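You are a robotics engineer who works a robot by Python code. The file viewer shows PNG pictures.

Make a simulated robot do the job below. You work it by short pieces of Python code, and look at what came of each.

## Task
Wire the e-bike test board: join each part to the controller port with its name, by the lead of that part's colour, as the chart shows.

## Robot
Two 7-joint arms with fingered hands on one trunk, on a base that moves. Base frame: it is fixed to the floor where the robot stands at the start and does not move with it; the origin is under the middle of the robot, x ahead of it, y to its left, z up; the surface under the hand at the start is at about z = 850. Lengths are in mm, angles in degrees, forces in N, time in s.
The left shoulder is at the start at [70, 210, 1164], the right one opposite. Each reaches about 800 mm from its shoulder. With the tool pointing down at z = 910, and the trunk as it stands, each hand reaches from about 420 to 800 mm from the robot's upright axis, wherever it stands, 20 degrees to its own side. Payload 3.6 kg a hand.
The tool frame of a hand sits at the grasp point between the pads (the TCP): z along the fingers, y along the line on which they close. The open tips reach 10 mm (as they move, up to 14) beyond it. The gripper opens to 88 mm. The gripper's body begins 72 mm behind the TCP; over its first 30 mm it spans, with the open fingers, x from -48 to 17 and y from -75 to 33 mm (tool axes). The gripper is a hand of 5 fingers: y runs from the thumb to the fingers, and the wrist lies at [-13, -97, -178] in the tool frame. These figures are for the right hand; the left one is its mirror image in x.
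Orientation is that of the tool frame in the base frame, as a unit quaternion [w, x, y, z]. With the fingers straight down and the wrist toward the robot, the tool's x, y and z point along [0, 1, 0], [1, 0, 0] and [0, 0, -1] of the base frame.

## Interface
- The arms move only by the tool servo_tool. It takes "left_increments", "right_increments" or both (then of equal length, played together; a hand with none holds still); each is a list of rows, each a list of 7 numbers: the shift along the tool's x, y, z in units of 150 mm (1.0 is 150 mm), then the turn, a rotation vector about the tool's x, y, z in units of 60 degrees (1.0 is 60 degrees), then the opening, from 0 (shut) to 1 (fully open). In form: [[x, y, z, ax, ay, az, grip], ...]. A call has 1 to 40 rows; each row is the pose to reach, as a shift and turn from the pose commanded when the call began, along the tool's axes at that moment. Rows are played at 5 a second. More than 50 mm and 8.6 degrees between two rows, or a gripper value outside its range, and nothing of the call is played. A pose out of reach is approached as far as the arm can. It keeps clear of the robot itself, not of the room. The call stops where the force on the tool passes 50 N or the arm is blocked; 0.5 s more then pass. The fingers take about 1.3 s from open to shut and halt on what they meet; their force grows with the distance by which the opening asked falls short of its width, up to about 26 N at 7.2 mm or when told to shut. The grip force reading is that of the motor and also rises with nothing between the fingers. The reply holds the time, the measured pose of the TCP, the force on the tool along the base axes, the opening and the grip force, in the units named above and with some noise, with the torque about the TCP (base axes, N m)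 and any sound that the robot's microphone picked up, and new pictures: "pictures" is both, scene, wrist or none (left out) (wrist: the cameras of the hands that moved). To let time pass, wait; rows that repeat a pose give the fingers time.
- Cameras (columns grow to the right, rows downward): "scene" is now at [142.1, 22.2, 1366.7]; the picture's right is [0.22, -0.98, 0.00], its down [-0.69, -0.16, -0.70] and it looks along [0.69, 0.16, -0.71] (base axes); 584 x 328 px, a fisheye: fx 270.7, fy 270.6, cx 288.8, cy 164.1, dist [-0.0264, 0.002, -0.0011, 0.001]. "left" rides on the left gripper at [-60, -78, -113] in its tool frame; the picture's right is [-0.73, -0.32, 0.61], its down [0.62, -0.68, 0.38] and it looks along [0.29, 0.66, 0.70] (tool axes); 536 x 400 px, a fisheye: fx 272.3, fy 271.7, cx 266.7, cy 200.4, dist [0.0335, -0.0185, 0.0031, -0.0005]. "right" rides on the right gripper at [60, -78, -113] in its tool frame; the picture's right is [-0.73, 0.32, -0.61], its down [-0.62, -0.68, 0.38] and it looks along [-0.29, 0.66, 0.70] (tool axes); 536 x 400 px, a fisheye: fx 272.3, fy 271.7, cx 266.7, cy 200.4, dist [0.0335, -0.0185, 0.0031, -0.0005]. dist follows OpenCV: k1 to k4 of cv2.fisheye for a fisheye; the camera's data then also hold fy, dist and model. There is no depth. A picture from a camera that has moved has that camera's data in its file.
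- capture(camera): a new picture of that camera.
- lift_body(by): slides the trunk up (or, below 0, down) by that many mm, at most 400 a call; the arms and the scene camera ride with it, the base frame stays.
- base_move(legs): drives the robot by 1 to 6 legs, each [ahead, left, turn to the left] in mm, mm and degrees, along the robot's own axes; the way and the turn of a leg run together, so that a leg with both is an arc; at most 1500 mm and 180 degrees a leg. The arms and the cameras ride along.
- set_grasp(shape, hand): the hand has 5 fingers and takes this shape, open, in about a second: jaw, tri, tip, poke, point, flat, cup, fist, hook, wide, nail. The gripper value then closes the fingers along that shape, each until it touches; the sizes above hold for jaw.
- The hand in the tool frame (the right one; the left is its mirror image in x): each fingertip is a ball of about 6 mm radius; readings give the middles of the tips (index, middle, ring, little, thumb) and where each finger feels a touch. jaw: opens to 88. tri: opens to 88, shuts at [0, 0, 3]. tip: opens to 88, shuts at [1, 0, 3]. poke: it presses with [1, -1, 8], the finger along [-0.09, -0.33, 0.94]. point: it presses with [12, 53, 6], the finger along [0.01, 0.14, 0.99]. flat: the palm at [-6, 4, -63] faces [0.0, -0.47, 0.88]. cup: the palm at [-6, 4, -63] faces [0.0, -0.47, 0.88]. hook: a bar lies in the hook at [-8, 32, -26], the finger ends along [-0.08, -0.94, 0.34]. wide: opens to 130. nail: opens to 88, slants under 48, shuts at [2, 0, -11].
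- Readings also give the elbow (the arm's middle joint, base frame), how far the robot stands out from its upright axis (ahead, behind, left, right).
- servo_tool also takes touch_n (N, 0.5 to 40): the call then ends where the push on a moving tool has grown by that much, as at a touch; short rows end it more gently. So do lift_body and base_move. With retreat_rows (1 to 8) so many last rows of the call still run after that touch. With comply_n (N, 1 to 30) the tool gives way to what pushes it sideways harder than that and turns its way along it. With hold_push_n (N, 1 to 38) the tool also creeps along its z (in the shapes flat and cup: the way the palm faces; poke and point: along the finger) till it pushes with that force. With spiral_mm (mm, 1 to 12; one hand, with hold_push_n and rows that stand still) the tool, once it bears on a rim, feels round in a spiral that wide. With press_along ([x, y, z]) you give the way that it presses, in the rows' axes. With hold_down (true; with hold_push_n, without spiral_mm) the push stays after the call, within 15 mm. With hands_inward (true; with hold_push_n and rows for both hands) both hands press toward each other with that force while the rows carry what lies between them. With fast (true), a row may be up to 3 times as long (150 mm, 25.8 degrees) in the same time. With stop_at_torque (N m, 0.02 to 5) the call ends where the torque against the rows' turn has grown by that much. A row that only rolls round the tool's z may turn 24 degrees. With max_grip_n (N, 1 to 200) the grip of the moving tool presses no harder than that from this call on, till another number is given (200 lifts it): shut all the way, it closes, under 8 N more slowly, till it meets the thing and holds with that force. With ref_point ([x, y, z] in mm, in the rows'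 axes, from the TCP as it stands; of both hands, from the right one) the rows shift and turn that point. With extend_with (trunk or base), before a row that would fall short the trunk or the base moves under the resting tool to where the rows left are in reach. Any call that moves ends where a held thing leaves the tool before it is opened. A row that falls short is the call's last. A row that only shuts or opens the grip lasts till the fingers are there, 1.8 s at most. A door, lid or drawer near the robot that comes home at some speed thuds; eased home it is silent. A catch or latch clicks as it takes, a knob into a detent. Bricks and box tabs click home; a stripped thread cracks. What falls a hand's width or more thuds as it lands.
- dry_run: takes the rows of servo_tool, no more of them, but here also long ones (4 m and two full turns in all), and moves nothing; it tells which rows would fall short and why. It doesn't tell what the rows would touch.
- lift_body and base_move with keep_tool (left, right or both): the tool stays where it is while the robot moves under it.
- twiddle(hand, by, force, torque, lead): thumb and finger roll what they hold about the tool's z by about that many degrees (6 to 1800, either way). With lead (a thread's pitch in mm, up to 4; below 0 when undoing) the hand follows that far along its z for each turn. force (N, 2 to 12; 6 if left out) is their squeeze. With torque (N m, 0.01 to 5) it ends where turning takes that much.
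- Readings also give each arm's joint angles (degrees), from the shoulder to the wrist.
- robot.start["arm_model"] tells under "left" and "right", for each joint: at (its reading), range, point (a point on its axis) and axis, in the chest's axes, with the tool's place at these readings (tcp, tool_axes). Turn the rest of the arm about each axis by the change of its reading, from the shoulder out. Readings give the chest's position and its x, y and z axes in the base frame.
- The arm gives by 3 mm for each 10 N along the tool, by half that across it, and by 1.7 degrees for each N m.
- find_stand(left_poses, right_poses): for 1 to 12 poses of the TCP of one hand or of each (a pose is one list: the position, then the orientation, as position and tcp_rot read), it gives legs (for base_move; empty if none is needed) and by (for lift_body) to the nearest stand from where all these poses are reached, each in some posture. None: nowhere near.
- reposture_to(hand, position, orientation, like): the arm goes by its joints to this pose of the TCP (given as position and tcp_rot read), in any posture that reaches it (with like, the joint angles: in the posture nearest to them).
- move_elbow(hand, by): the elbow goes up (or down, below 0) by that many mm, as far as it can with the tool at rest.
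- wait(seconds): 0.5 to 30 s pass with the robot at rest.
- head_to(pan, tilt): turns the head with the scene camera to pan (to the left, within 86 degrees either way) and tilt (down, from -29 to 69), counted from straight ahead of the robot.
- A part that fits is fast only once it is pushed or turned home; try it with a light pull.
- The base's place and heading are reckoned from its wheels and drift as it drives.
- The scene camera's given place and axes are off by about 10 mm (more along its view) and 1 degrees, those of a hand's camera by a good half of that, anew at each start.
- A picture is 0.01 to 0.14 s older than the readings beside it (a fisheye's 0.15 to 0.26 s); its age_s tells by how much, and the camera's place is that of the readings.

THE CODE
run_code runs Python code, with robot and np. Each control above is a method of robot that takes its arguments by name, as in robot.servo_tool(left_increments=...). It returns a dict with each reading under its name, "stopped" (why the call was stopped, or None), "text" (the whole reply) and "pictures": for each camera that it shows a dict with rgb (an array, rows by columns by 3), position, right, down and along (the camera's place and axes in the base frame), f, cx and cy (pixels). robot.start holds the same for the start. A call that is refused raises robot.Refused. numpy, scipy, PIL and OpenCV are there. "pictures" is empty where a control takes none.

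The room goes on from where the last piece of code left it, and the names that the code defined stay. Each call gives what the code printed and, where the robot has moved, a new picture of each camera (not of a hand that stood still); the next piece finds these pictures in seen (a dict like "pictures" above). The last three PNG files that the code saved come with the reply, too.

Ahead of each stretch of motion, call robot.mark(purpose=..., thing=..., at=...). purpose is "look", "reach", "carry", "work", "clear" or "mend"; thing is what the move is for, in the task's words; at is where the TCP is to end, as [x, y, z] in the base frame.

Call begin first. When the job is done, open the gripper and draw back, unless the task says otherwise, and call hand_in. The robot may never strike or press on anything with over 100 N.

Request:
begin()

```text
The code runs in /workdir/runs/start0.
time: 0.0
left_position: [371.3, 383.1, 1104.7]
left_tcp_rot: [0.0, 0.708, 0.707, -0.001]
left_force: [0.5, -0.5, 0.9]
left_moment: [0.02, -0.01, 0.0]
left_gripper_width: 87.6
left_grasp_force: 0.0
left_shape: jaw
left_fingertips: [[-5.5, 49.1, 2.7], [8.6, 49.5, 3.1], [23.3, 50.0, 0.0], [36.4, 48.2, -16.3], [0.0, -49.9, 0.9]]
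left_joint angles: [49.3, 115.2, -33.5, 131.9, 96.8, -59.3, 30.0]
left_elbow: [-5.3, 495.4, 1258.4]
right_position: [473.3, 22.3, 1094.8]
right_tcp_rot: [0.0, 0.707, 0.707, -0.001]
right_force: [0.1, 0.2, 0.0]
right_moment: [-0.01, -0.05, 0.0]
right_gripper_width: 87.3
right_grasp_force: 0.0
right_shape: jaw
right_fingertips: [[4.8, 48.2, 2.3], [-9.4, 49.9, 3.0], [-22.9, 49.3, -0.1], [-36.5, 48.6, -15.8], [0.2, -50.0, 1.0]]
right_joint angles: [119.5, 18.3, -100.1, 110.1, -101.1, 80.8, -86.6]
right_elbow: [331.4, -278.4, 1310.0]
trunk travel left (down, up): [-700.0, 240.0]
robot x, y, heading: [-0.0, 0.1, -0.1]
stands out: [537.0, 267.0, 571.0, 335.0]
chest position: [2.2, 2.6, 1164.9]
chest axes: [[1.0, 0.0, -0.0019], [0.0, 1.0, -0.0014], [0.0019, 0.0014, 1.0]]
head pan, tilt: [12.8, 45.2]
at 0 s; pictures: scene, right, left
```

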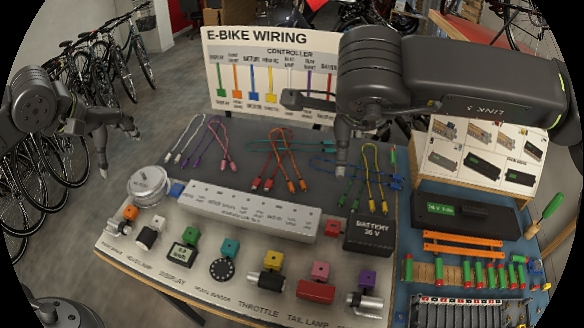

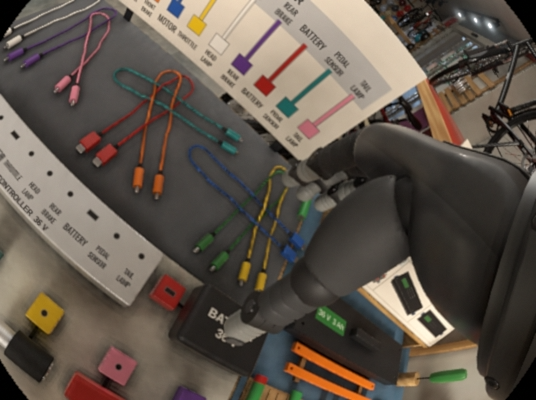

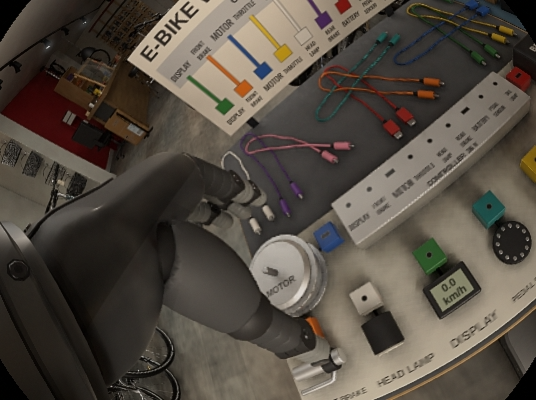

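```python
from PIL import Image
import cv2, json
print(robot.start.keys())
for k,v in robot.start['pictures'].items():
    print(k,{a:(b if a!='rgb' else b.shape) for a,b in v.items()})
    Image.fromarray(v['rgb']).resize((v['rgb'].shape[1]*3,v['rgb'].shape[0]*3),Image.LANCZOS).save(f'{k}.png')
print(robot.start['arm_model'])
```

```text
dict_keys(['stopped', 'text', 'time', 'left_position', 'left_tcp_rot', 'left_force', 'left_moment', 'left_gripper_width', 'left_grasp_force', 'left_shape', 'left_fingertips', 'left_joint angles', 'left_elbow', 'right_position', 'right_tcp_rot', 'right_force', 'right_moment', 'right_gripper_width', 'right_grasp_force', 'right_shape', 'right_fingertips', 'right_joint angles', 'right_elbow', 'trunk travel left (down, up)', 'robot x, y, heading', 'stands out', 'chest position', 'chest axes', 'head pan, tilt', 'pictures', 'arm_model'])
scene {'position': array([ 142.1,   22.2, 1366.7]), 'right': array([ 2.216e-01, -9.751e-01,  9.000e-04]), 'down': array([-0.6928, -0.1581, -0.7036]), 'along': array([ 0.6862,  0.1553, -0.7106]), 'f': 270.7, 'cx': 288.8, 'cy': 164.1, 'fy': 270.6, 'dist': array([-0.0264,  0.002 , -0.0011,  0.001 ]), 'model': 'fisheye', 'age_s': 0.213, 'rgb': (328, 584, 3)}
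right {'position': array([ 396.7,   81. , 1207.9]), 'right': array([ 0.3233, -0.7256,  0.6074]), 'down': array([-0.6816, -0.6238, -0.3825]), 'along': array([ 0.6565, -0.2903, -0.6963]), 'f': 272.3, 'cx': 266.7, 'cy': 200.4, 'fy': 271.7, 'dist': array([ 0.0335, -0.0185,  0.0031, -0.0005]), 'model': 'fisheye', 'age_s': 0.238, 'rgb': (400, 536, 3)}
left {'position': array([ 292.4,  323. , 1217.8]), 'right': array([-0.3234, -0.7275, -0.6051]), 'down': array([-0.6823,  0.6224, -0.3836]), 'along': array([ 0.6557,  0.2888, -0.6977]), 'f': 272.3, 'cx': 266.7, 'cy': 200.4, 'fy': 271.7, 'dist': array([ 0.0335, -0.0185,  0.0031, -0.0005]), 'model': 'fisheye', 'age_s': 0.215, 'rgb': (400, 536, 3)}
{'left': {'at': [49.29, 115.17, -33.5, 131.89, 96.8, -59.35, 29.96], 'range': [[-66.0, 170.0], [-23.0, 147.0], [-147.0, 147.0], [2.0, 144.0], [-164.0, 164.0], [-81.0, 81.0], [-172.0, 172.0]], 'point': [[67.8, 140.7, 0.5], [67.8, 208.7, 0.6], [38.1, 291.9, 26.2], [-4.4, 493.0, 94.8], [90.6, 477.1, 110.9], [269.2, 392.1, 119.6], [302.4, 392.1, 75.8]], 'axis': [[0.0, -1.0, -0.0014], [0.6509, -0.001, 0.7592], [0.3229, -0.9047, -0.2781], [0.2137, 0.3559, -0.9098], [-0.902, 0.4296, -0.0438], [-0.3979, -0.8663, -0.3021], [-0.6041, -0.0004, 0.7969]], 'slides': [False, False, False, False, False, False, False], 'tcp': [366.6, 379.6, -57.9], 'tool_axes': [[-0.0001, 1.0, 0.0004], [1.0, 0.0001, 0.0029], [0.0029, 0.0004, -1.0]]}, 'right': {'at': [119.5, 18.26, -100.12, 110.11, -101.15, 80.84, -86.61], 'range': [[-66.0, 170.0], [-23.0, 147.0], [-147.0, 147.0], [2.0, 144.0], [-164.0, 164.0], [-81.0, 81.0], [-172.0, 172.0]], 'point': [[67.8, -144.0, 0.1], [67.8, -211.9, 0.0], [143.8, -240.8, 43.1], [331.4, -281.0, 143.8], [362.2, -188.4, 141.7], [371.9, 6.9, 110.0], [405.2, 7.0, 66.1]], 'axis': [[0.0, -1.0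, -0.0014], [0.4941, 0.0012, -0.8694], [0.8256, -0.314, 0.4688], [-0.4385, 0.1656, 0.8833], [0.0494, 0.9858, -0.1603], [-0.7956, -0.0582, -0.603], [0.604, 0.0016, -0.797]], 'slides': [False, False, False, False, False, False, False], 'tcp': [469.3, 19.8, -67.6], 'tool_axes': [[-0.0001, 1.0, 0.0019], [1.0, 0.0001, 0.0027], [0.0027, 0.0019, -1.0]]}}
at 0 s; pictures: scene.png, right.png, left.png
```

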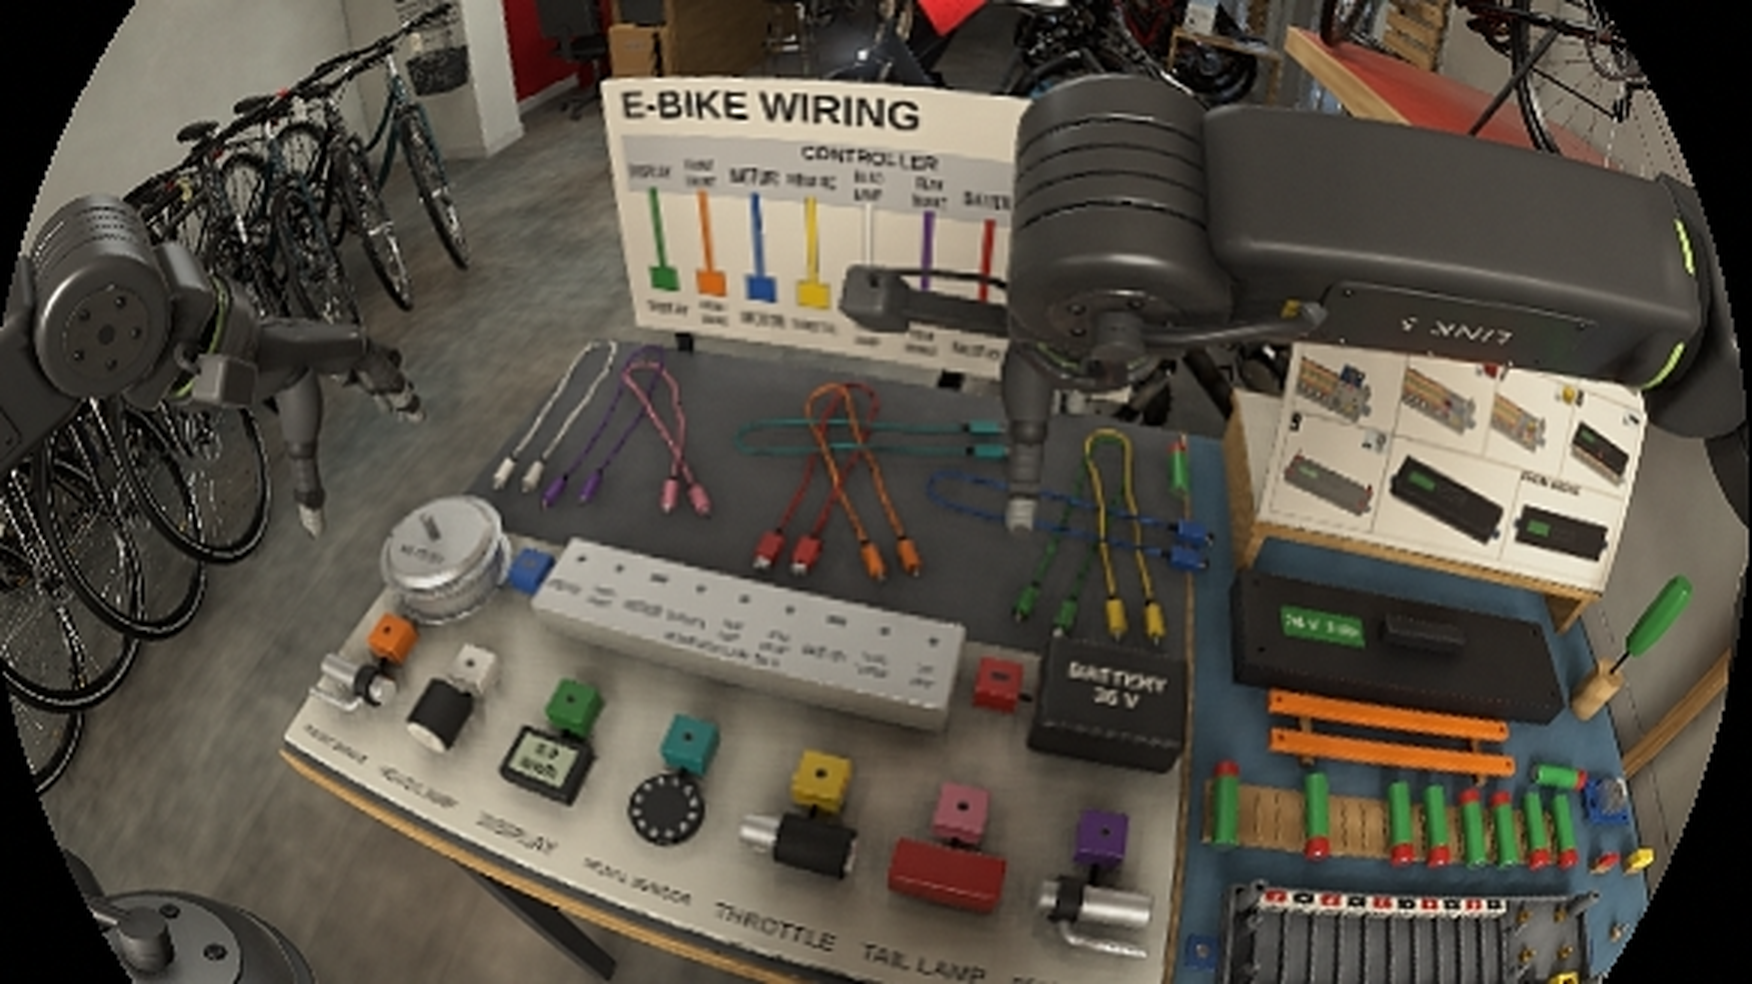

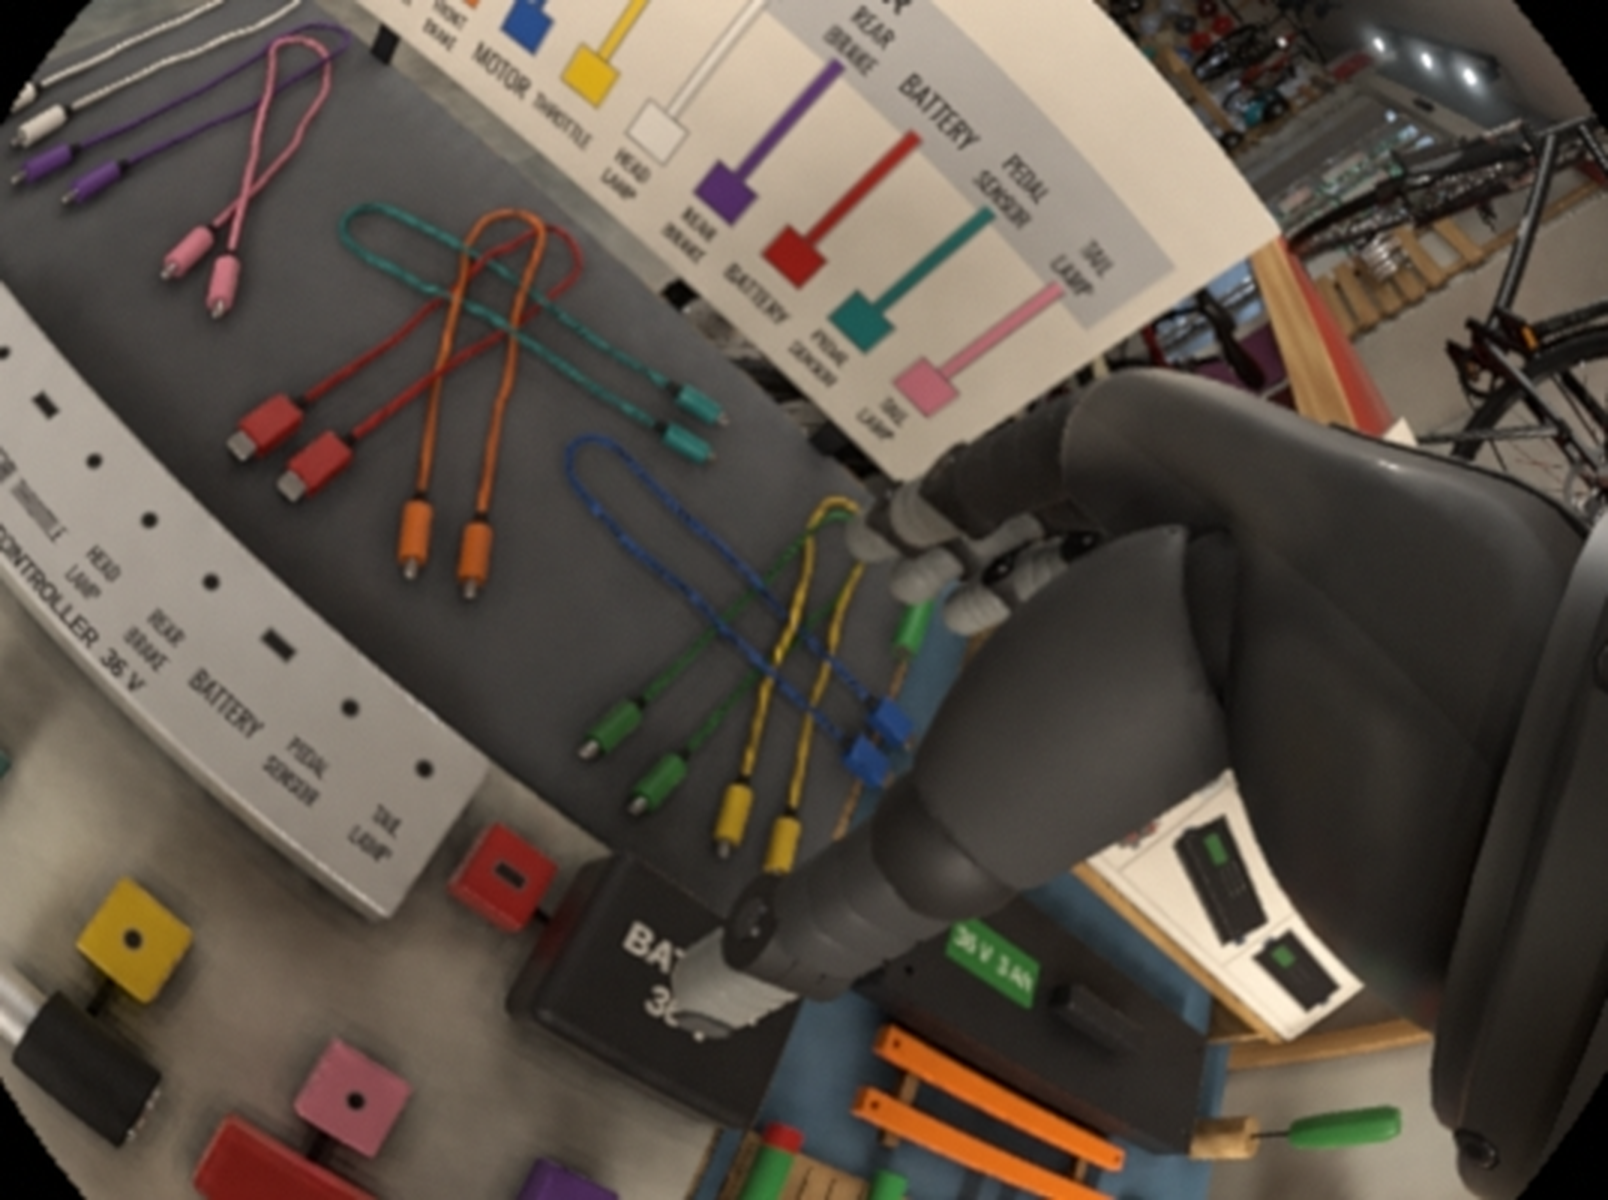

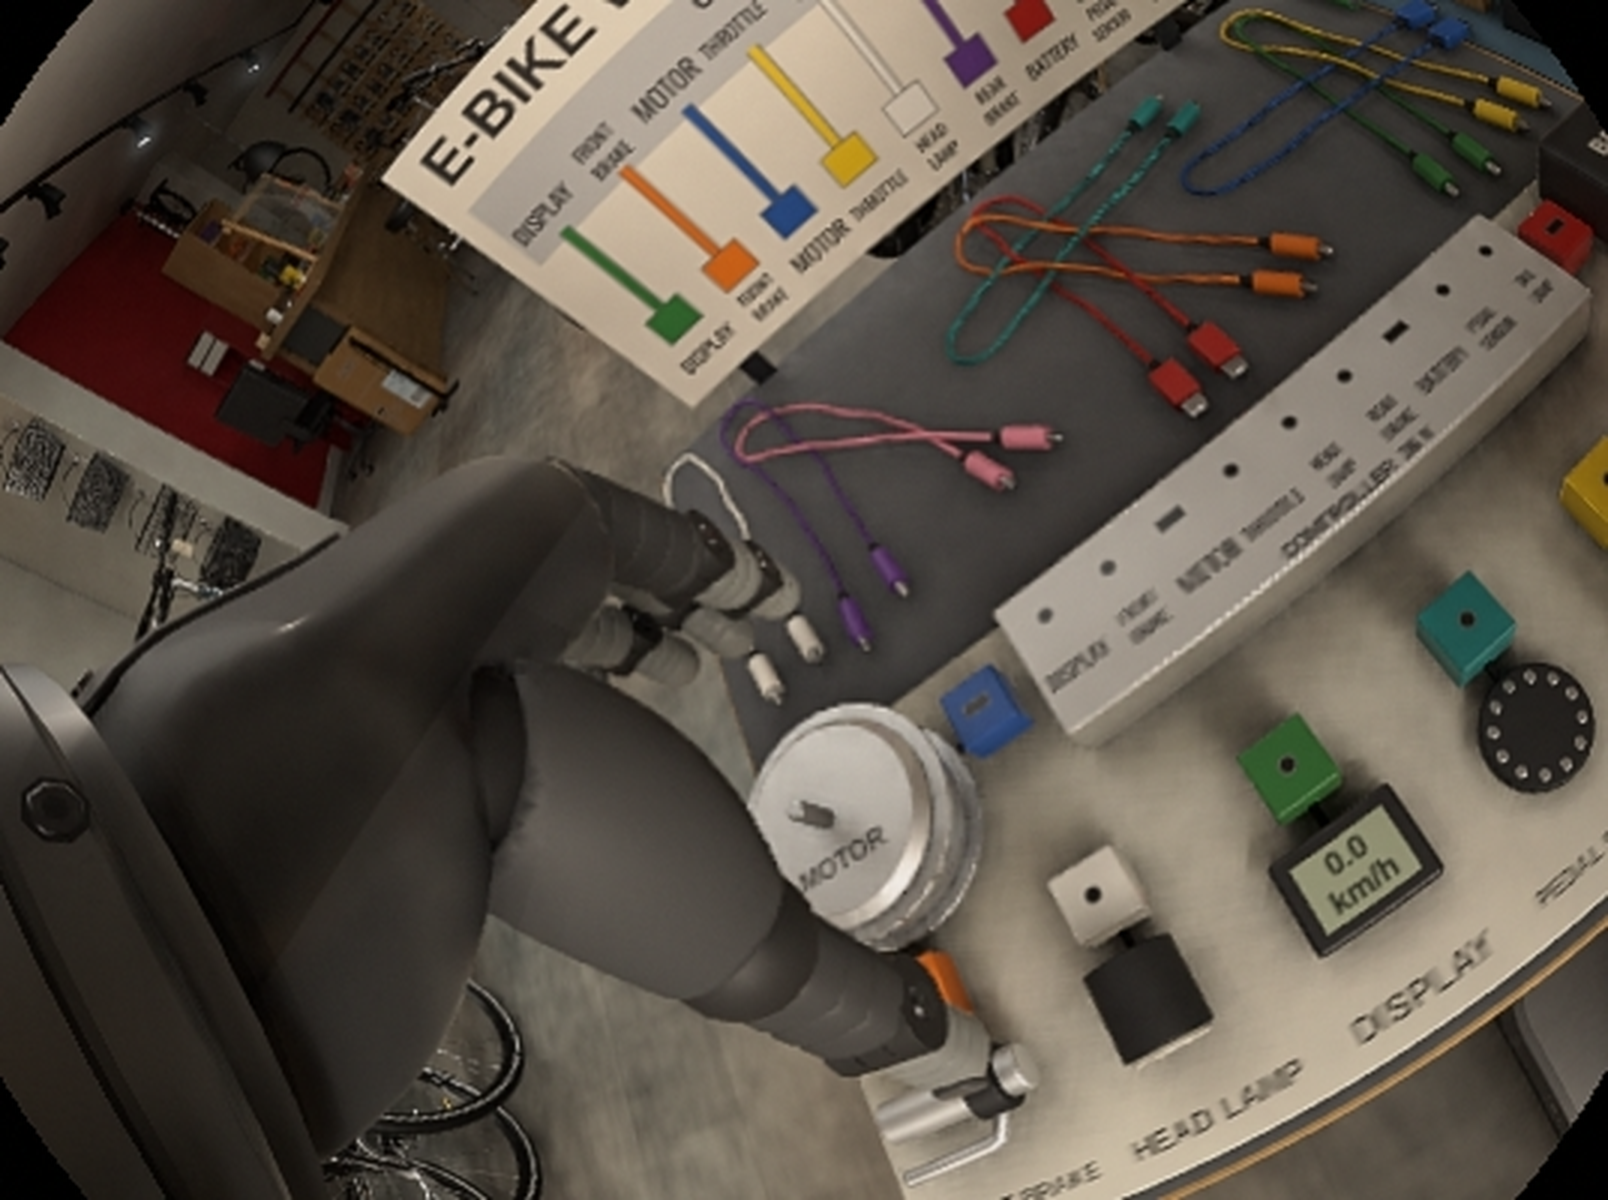

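```python
import time
from scipy.spatial.transform import Rotation as Rot
from scipy.optimize import least_squares
np.set_printoptions(precision=2,suppress=True,linewidth=160)
def camR(c): 
    R=np.array([c['right'],c['down'],c['along']]).T
    u,s,vt=np.linalg.svd(R); return u@vt
def proj(c,P):
    P=np.atleast_2d(np.array(P,float)); q=(P-c['position'])@camR(c)
    r=np.hypot(q[:,0],q[:,1]); th=np.arctan2(r,q[:,2]); k=c['dist']
    td=th*(1+k[0]*th**2+k[1]*th**4+k[2]*th**6+k[3]*th**8)
    s=td/np.maximum(r,1e-9)
    return np.stack([c['f']*q[:,0]*s+c['cx'],c['fy']*q[:,1]*s+c['cy']],1)
def ray(c,uv):
    uv=np.atleast_2d(np.array(uv,float)); x=(uv[:,0]-c['cx'])/c['f']; y=(uv[:,1]-c['cy'])/c['fy']
    td=np.hypot(x,y); th=td.copy(); k=c['dist']
    for _ in range(12):
        th=td/(1+k[0]*th**2+k[1]*th**4+k[2]*th**6+k[3]*th**8)
    s=np.sin(th)/np.maximum(td,1e-9)
    return np.stack([x*s,y*s,np.cos(th)],1)@camR(c).T
def onz(c,uv,z):
    d=ray(c,uv); t=(z-c['position'][2])/d[:,2]; return c['position']+d*t[:,None]
def tri(obs):
    A=np.zeros((3,3)); b=np.zeros(3)
    for c,uv in obs:
        d=ray(c,uv)[0]; M=np.eye(3)-np.outer(d,d); A+=M; b+=M@c['position']
    P=np.linalg.solve(A,b)
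    return P,[float(np.linalg.norm(proj(c,P)[0]-uv)) for c,uv in obs]
r=robot.capture(camera='scene'); print(r.keys()); print(r['text'])
def avg(cam,n=8):
    ims=[];cs=[]
    for i in range(n):
        r=robot.capture(camera=cam); c=r['pictures'][cam]; ims.append(c['rgb'].astype(np.float32)); cs.append(c)
    c=dict(cs[-1]); c['rgb']=np.mean(ims,0)
    for k in ['position','right','down','along']: c[k]=np.mean([x[k] for x in cs],0)
    c['std']=float(np.std(ims,0).mean()); c['reading']=r
    return c
t=time.time()
S0={k:avg(k) for k in ['scene','left','right']}
print(time.time()-t,[S0[k]['std'] for k in S0], S0['right']['reading'].get('time'))
def ortho(c,z,x0,x1,y0,y1,s=2.5,grid=50,gain=1.0):
    # top view: up = +x, left = +y
    xs=x1-np.arange(int((x1-x0)*s))/s; ys=y1-np.arange(int((y1-y0)*s))/s
    X,Y=np.meshgrid(xs,ys,indexing='ij'); uv=proj(c,np.stack([X.ravel(),Y.ravel(),np.full(X.size,z)],1)).astype(np.float32)
    im=cv2.remap(np.asarray(c['rgb'],np.float32),uv[:,0].reshape(X.shape),uv[:,1].reshape(X.shape),cv2.INTER_CUBIC)
    im=np.ascontiguousarray(np.clip(im*gain,0,255).astype(np.uint8))
    if grid:
        for x in range(int(np.ceil(x0/grid))*grid,int(x1),grid):
            v=int(round((x1-x)*s)); cv2.putText(im,str(x),(2,v-2),0,0.45,(0,255,255),1)
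            for y in range(int(np.ceil(y0/grid))*grid,int(y1),grid):
                u=int(round((y1-y)*s)); cv2.drawMarker(im,(u,v),(0,255,255),cv2.MARKER_CROSS,6,1)
        for y in range(int(np.ceil(y0/grid))*grid,int(y1),grid):
            cv2.putText(im,str(y),(int((y1-y)*s)-10,12),0,0.45,(0,255,255),1)
    return im
def save(im,n): Image.fromarray(np.clip(im,0,255).astype(np.uint8)).save(n)
f=lambda u,v:((u+.5)/3-.5,(v+.5)/3-.5)
obs={'p1':dict(scene=(582,558),left=(1045,615)),'p2':dict(scene=(619,568),left=(1107,568),right=(2,352)),
'p3':dict(scene=(659,578),left=(1170,518),right=(46,405)),'p4':dict(scene=(701,589),left=(1231,470),right=(94,461)),
'p5':dict(scene=(744,599),left=(1289,422),right=(149,520)),'p6':dict(scene=(790,610),left=(1344,376),right=(211,582)),
'p7':dict(scene=(837,621),left=(1396,331),right=(279,645)),'p8':dict(scene=(885,631),left=(1442,290),right=(350,708)),
'p9':dict(scene=(933,642),left=(1485,251),right=(424,768)),'red':dict(scene=(1000,677),left=(1555,227),right=(509,875)),
'yellow':dict(scene=(821,773),right=(133,939)),'pink':dict(scene=(962,806),right=(355,1101)),'teal':dict(scene=(690,736),left=(1467,619)),
'green':dict(scene=(570,699),left=(1287,765)),'white':dict(scene=(471,663),left=(1093,894)),'blue':dict(scene=(528,564),left=(975,706))}
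for k,o in obs.items():
    print(k,*tri([(S0[c],f(*uv)) for c,uv in o.items()]), tri([(S0[c],f(*uv)) for c,uv in o.items() if c!='scene'])[0] if len(o)==3 else '')
for k in S0: save(ortho(S0[k],853,250,800,-200,520,s=2.2),f'{k}.png')
```

```text
dict_keys(['stopped', 'text', 'taken', 'pictures'])
taken
30.591139554977417 [0.6732130646705627, 3.4064135551452637, 2.8972361087799072] None
p1 [507.59 353.91 858.98] [1.60202125732608, 2.7309068555701277] 
p2 [498.21 315.89 881.19] [5.6059470343949025, 1.0871058197394556, 11.678866702288625] [496.82 316.71 895.33]
p3 [497.42 278.29 880.52] [5.53192031183609, 1.5419375843292646, 11.842768076300326] [496.07 279.66 894.92]
p4 [496.2  241.22 879.51] [5.624599505493094, 1.9198462540080448, 12.24024897847763] [494.66 243.49 894.7 ]
p5 [495.25 204.23 878.97] [5.458688691029029, 2.366910371533418, 12.143786911160548] [493.65 207.23 894.43]
p6 [494.77 166.66 877.04] [5.374204572906718, 2.7593153035141142, 12.086476376591262] [492.9  170.71 893.33]
p7 [493.93 128.63 875.9 ] [5.273752183307259, 3.2100901729401086, 11.901159488640973] [491.97 133.67 892.92]
p8 [493.66  90.87 873.91] [4.909679634233079, 3.3959698524977715, 11.003316484589469] [491.44  97.03 891.22]
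p9 [492.77  52.85 872.62] [4.8639512020809175, 3.697748030069289, 10.479365573284385] [490.69  60.02 890.37]
red [480.72  -2.75 857.85] [4.323787706532545, 3.7149747187565625, 8.746969671316773] [479.17   5.79 875.47]
yellow [374.89 114.87 835.41] [2.9807019439600686, 5.203320464440658] 
pink [370.58   7.79 834.69] [0.8342386183223771, 1.3827613173722826] 
teal [372.36 202.26 856.7 ] [0.8620667216859125, 1.4752026830337628] 
green [376.44 304.39 853.43] [0.6932140263102361, 1.2579235281865024] 
white [383.04 408.68 845.77] [0.22191831187724317, 0.409823476519874] 
blue [501.49 414.44 839.72] [1.5414468976223656, 2.6152037803979415]
at 0 s; pictures: scene.png, left.png, right.png
```

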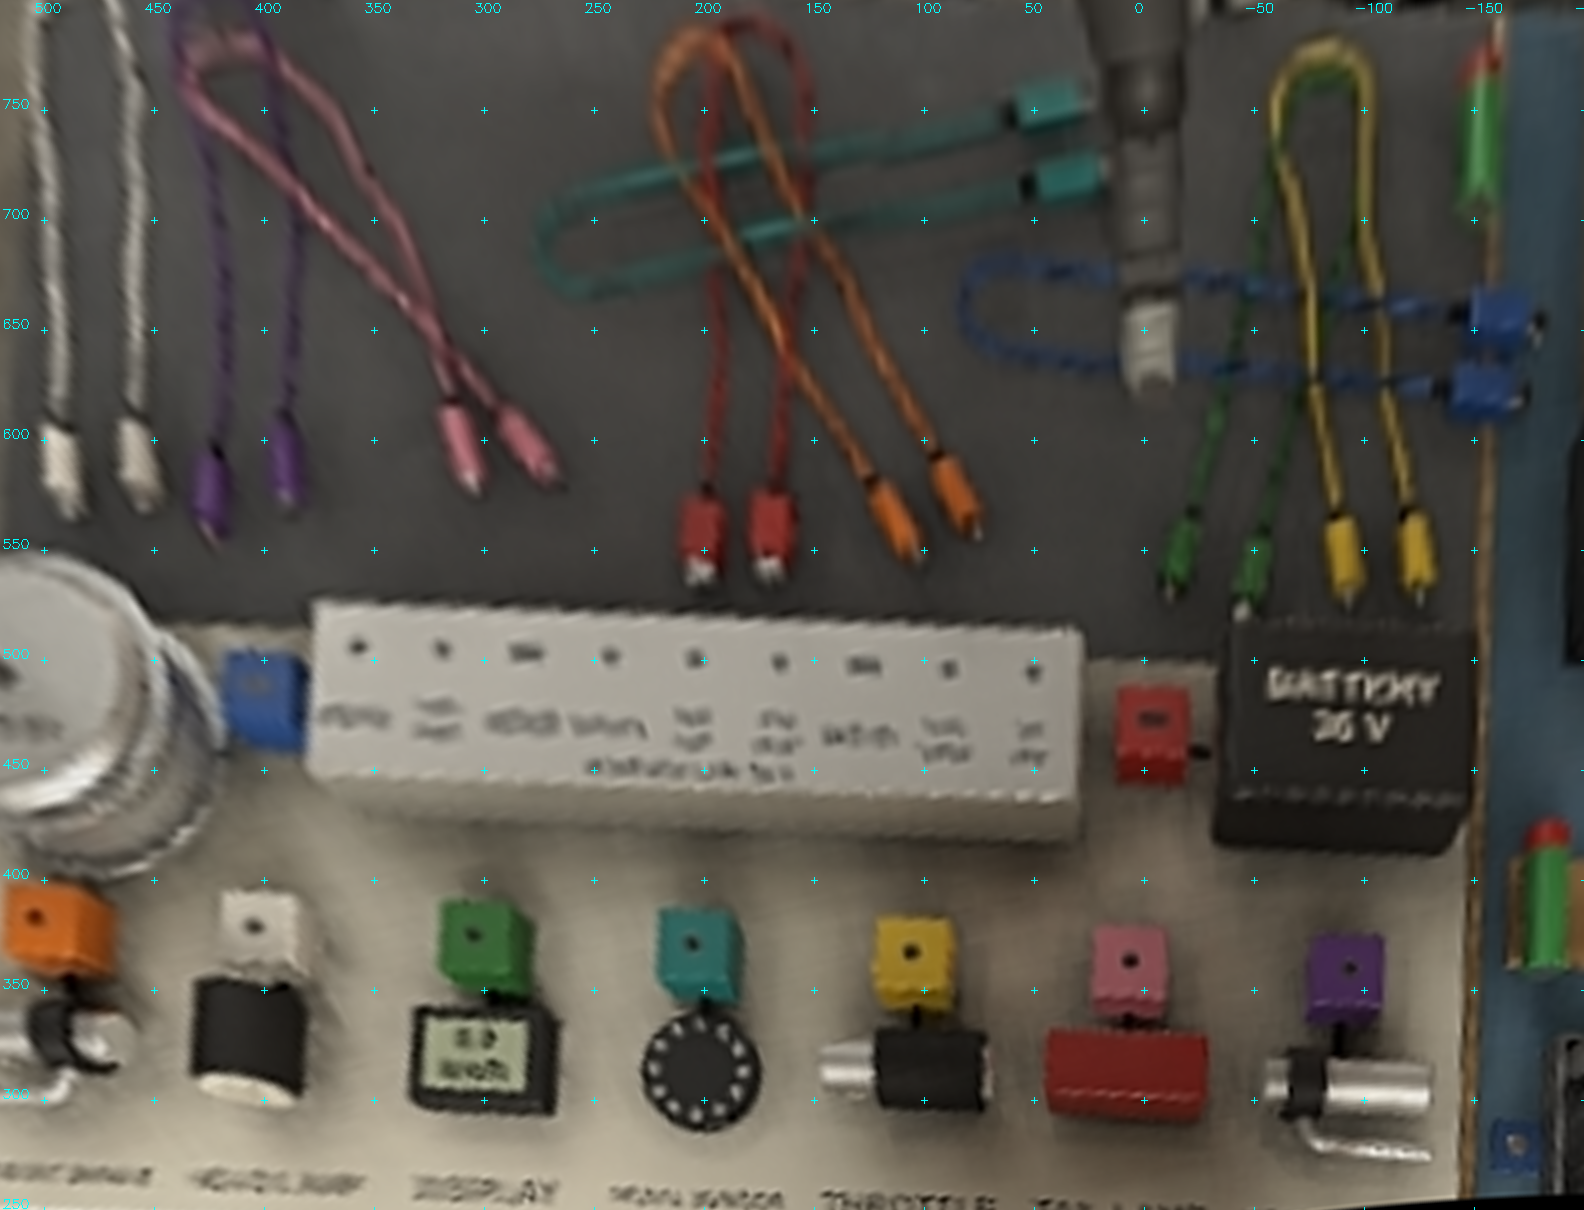

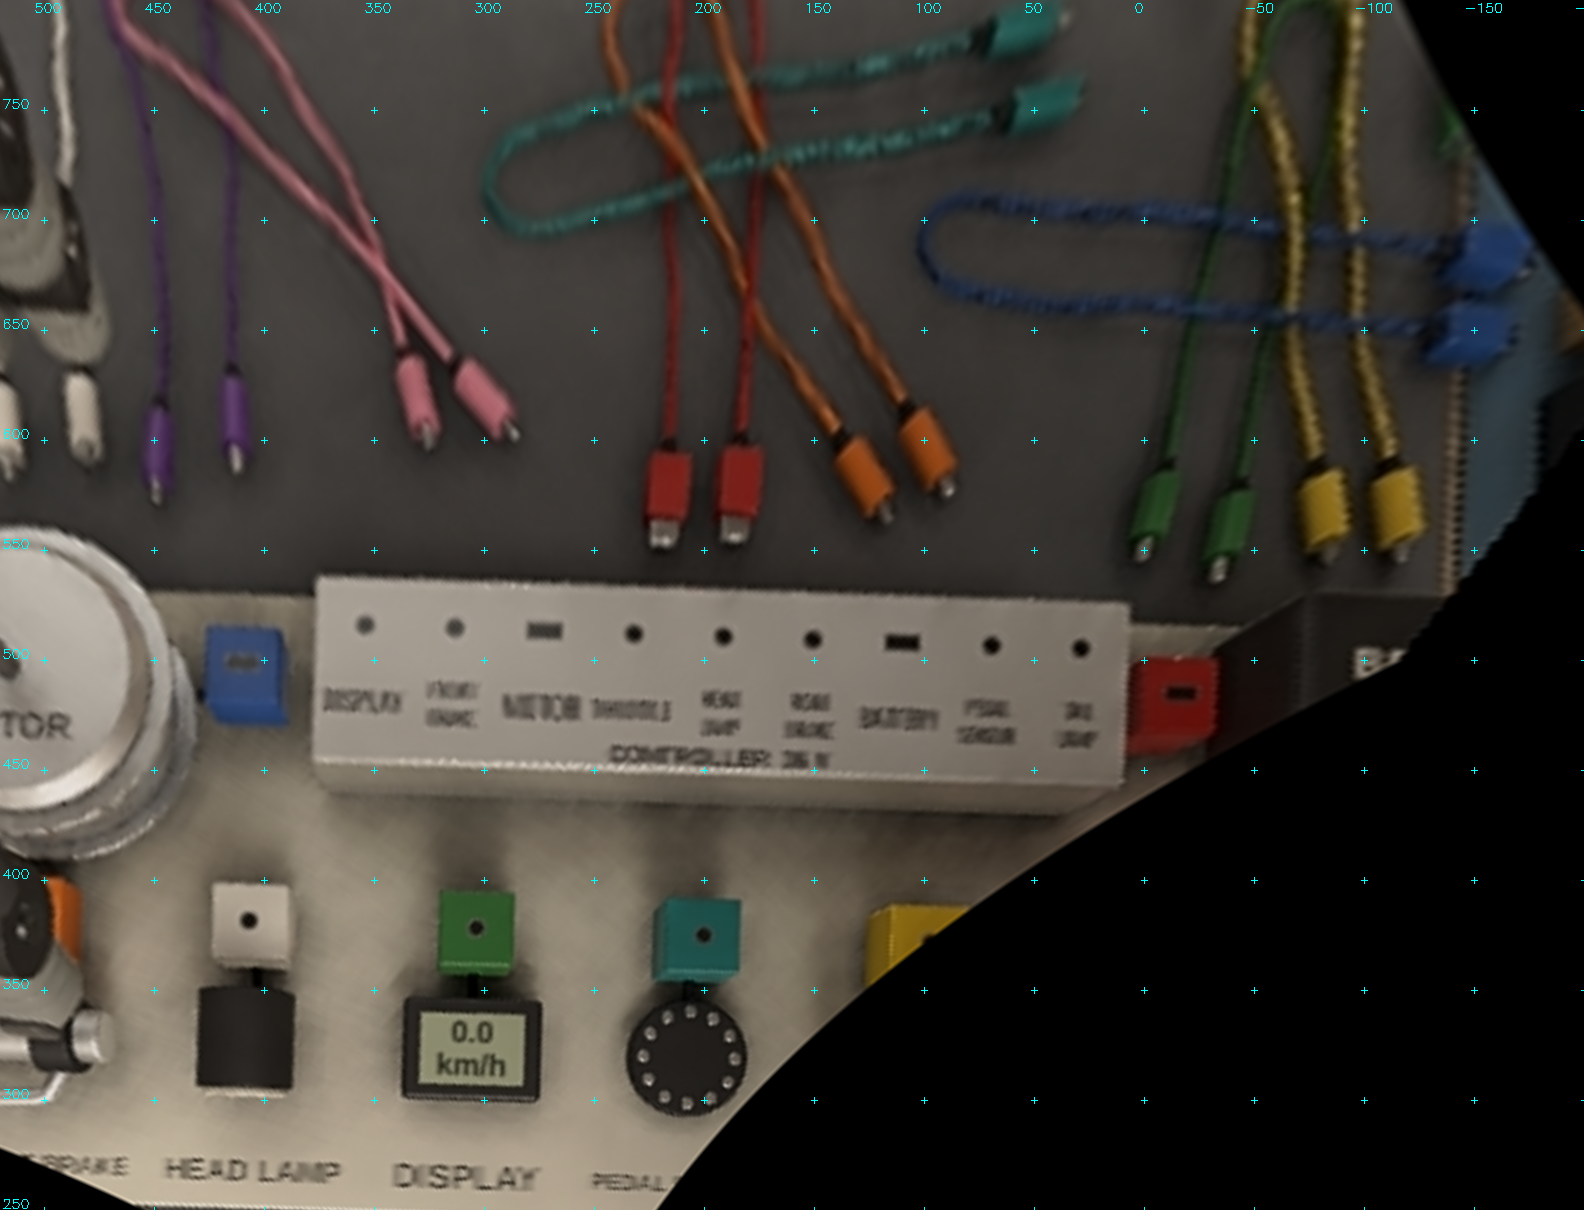

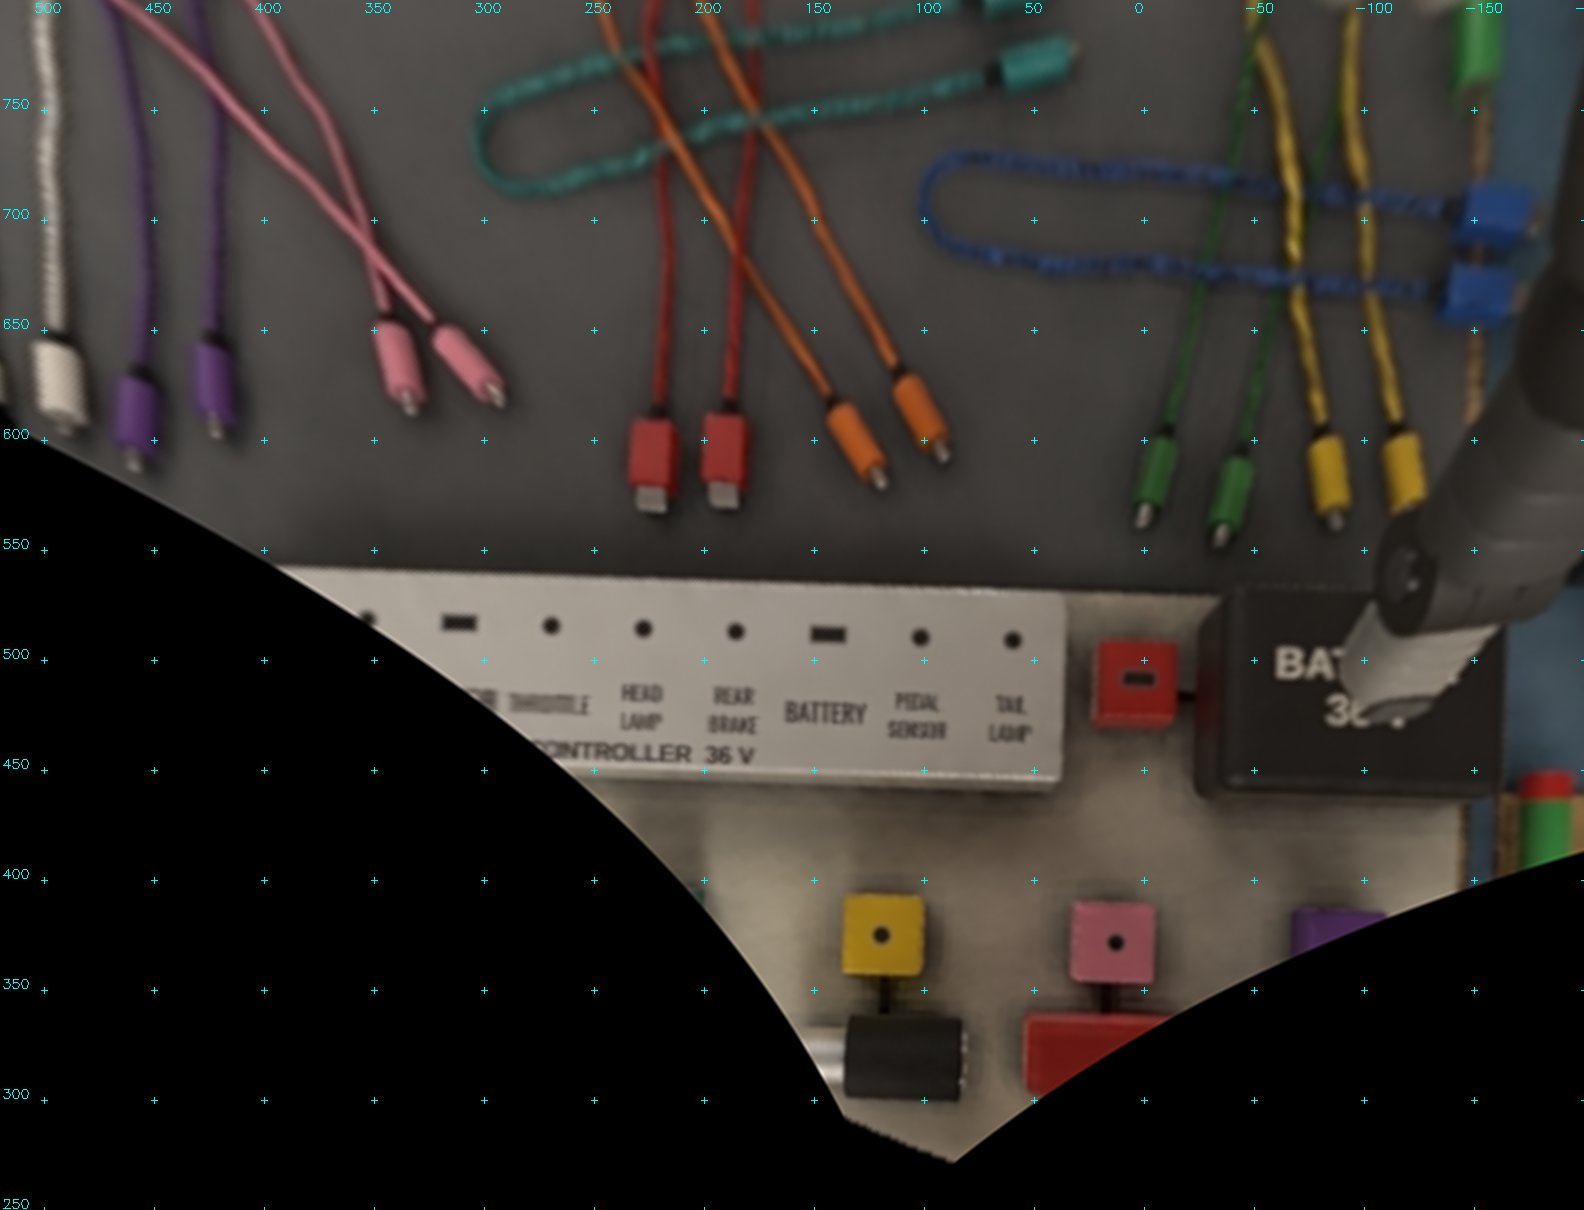

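```python
AM=robot.start['arm_model']
def q2R(q): return Rot.from_quat([q[1],q[2],q[3],q[0]]).as_matrix()
def R2q(R):
    q=Rot.from_matrix(R).as_quat(); return [float(q[3]),float(q[0]),float(q[1]),float(q[2])]
def rv(v): 
    return cv2.Rodrigues(np.array(v,float))[0]
def unit(v): v=np.array(v,float); return v/np.linalg.norm(v)
ARM={}
for h in AM:
    m=AM[h]; T=np.array(m['tool_axes']); 
    print(h,T, q2R(robot.start[h+'_tcp_rot']))
    u,s,vt=np.linalg.svd(T.T)
    ARM[h]=dict(at=np.array(m['at']),rng=np.array(m['range']),p=np.array(m['point']),a=np.array([unit(a) for a in m['axis']]),tcp=np.array(m['tcp']),R=u@vt)
def fk(h,q,full=False):
    A=ARM[h]; R=np.eye(3); t=np.zeros(3); ps=[];ax=[]
    for i in range(7):
        p=R@A['p'][i]+t; a=R@A['a'][i]; ps.append(p); ax.append(a)
        Q=rv(a*np.radians(q[i]-A['at'][i])); R=Q@R; t=Q@(t-p)+p
    P=R@A['tcp']+t; RR=R@A['R']
    return (P,RR,np.array(ps),np.array(ax)) if full else (P,RR)
def ik(h,P,R,q0,it=60,null=0.15):
    A=ARM[h]; q=np.array(q0,float); lo,hi=A['rng'].T; mid=(lo+hi)/2; half=(hi-lo)/2
    for k in range(it):
        p,r,ps,ax=fk(h,q,True)
        e=np.r_[(P-p)/200,cv2.Rodrigues(R@r.T)[0].ravel()]
        J=np.vstack([np.cross(ax,p-ps).T/200,ax.T])
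        n=np.linalg.norm(e)
        if n>0.4: e=e*0.4/n
        Ji=J.T@np.linalg.inv(J@J.T+1e-3*np.eye(6))
        g=-((q-mid)/half)**7*(null if k<it-8 else 0)
        dq=Ji@e+(np.eye(7)-Ji@J)@g*3
        q=np.clip(q+np.degrees(dq),lo,hi)
    p,r=fk(h,q); err=np.linalg.norm(P-p)+200*np.linalg.norm(cv2.Rodrigues(R@r.T)[0])
    return q,err,float(np.min(np.minimum(q-lo,hi-q)))
DOWN=np.array([0,0,-1.]); SG={'right':1,'left':-1}
def hdg(a): return np.array([np.cos(np.radians(a)),np.sin(np.radians(a)),0])
def Rgrasp(h,a,th):   # a: heading of plug tip; th: tilt
    d=hdg(a); c,s=np.cos(np.radians(th)),np.sin(np.radians(th))
    z=DOWN*c+d*s; x=(d*c-DOWN*s)*SG[h]; return np.array([x,np.cross(z,x),z]).T
def Rins(h,a,th):  # a: heading of fingers
    d=hdg(a); c,s=np.cos(np.radians(th)),np.sin(np.radians(th))
    z=DOWN*c+d*s; x=(DOWN*s-d*c)*SG[h]; return np.array([x,np.cross(z,x),z]).T
q0=ARM['right']['at']
t=time.time()
for th in (45,35):
  for dz in (-300,-220):
    print('tilt',th,'dz',dz,' rows: x ahead of chest; cols y',list(range(-300,401,100)))
    for x in (350,400,450,500,550):
        row=[]
        for y in range(-300,401,100):
            q,e,m=ik('right',np.array([x,y,dz]),Rgrasp('right',180,th),q0)
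            row.append('%4.0f'%m if e<2 else '   .')
        print(x,*row)
print(time.time()-t)
```

```text
left [[-0.  1.  0.]
 [ 1.  0.  0.]
 [ 0.  0. -1.]] [[ 0.  1. -0.]
 [ 1. -0. -0.]
 [-0. -0. -1.]]
right [[-0.  1.  0.]
 [ 1.  0.  0.]
 [ 0.  0. -1.]] [[-0.  1. -0.]
 [ 1. -0. -0.]
 [-0. -0. -1.]]
tilt 45 dz -300  rows: x ahead of chest; cols y [-300, -200, -100, 0, 100, 200, 300, 400]
350    .    .    .    .    .    .    .    .
400    .    .    .    .    .    .    .    .
450    .    .    .    .    .    .    .    .
500    .    .    .    .    .    .    .    .
550    .    .    .    .    .    .    .    .
tilt 45 dz -220  rows: x ahead of chest; cols y [-300, -200, -100, 0, 100, 200, 300, 400]
350    .    .    .    .    .    .    .    .
400    .    .    .    .    .    .    .    .
450    .    .    .    .    .    .    .    .
500    .    .    .    .    .    .    .    .
550    .    .    .    .    .    .    .    .
tilt 35 dz -300  rows: x ahead of chest; cols y [-300, -200, -100, 0, 100, 200, 300, 400]
350    .    .    .    .    .    .    .    .
400    .    .    .    .    .    .    .    .
450    .    .    .    .    .    .    .    .
500    .    .    .    .    .    .    .    .
550    .    .    .    .    .    .    .    .
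tilt 35 dz -220  rows: x ahead of chest; cols y [-300, -200, -100, 0, 100, 200, 300, 400]
350    .    .    .    .    .    .    .    .
400    .    .    .    .    .    .    .    .
450    .    .    .    .    .    .    .    .
500    .    .    .    .    .    .    .    .
550    .    .    .    .    .    .    .    .
5.304973840713501
at 0 s; pictures: none, as the robot has not moved
```

```python
rng=np.random.default_rng(0)
def ikbest(h,P,R,n=6,seeds=()):
    A=ARM[h]; lo,hi=A['rng'].T; best=None
    for s in list(seeds)+[A['at']]+[lo+(hi-lo)*rng.uniform(.15,.85,7) for _ in range(n)]:
        q,e,m=ik(h,np.array(P,float),R,s,it=45)
        sc=m if e<2 else -e
        if best is None or sc>best[0]: best=(sc,q)
        if sc>12: break
    return best
t=time.time()
P,R=fk('right',[60,40,-30,80,-60,20,-20]); print(ik('right',P,R,q0))
for a in (0,30,60,90,120,150,180):
    print('heading',a)
    for x in (300,400,500,600):
        print(x,*['%5.0f'%ikbest('right',[x,y,-280],Rgrasp('right',a,45),n=3)[0] for y in (-400,-200,0,200)])
print(time.time()-t)
```

```text
(array([  72.23,   52.57,  -57.54,   93.74, -164.  ,    4.04, -172.  ]), np.float64(381.1515412290019), 0.0)
heading 0
300   -49   -48   -95  -284
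400   -21     4   -43  -281
500     9   -44     0  -239
600    14     5    -6  -382
heading 30
300     1  -163    10   -97
400    10   -13     6  -119
500    20     4     5   -86
600    21    12     8  -110
heading 60
300    16  -124   -20     4
400    22     2     9     4
500    32     7     6     9
600    40    30     1    11
heading 90
300    27     1   -35    12
400    27    15    12    10
500    35    34    16    24
600    27    19    33    22
heading 120
300    23    15     7    10
400    12    18    26    28
500     6    22    31    30
600  -366    15    23    12
heading 150
300     1    17     2    17
400   -88    12    25    27
500  -128     8    15    13
600  -664  -300   -36  -203
heading 180
300  -114     5   -20    19
400  -240   -22  -187     7
500  -218  -251  -127  -135
600  -227  -218  -116  -327
11.260083436965942
at 0 s; pictures: none, as the robot has not moved
```

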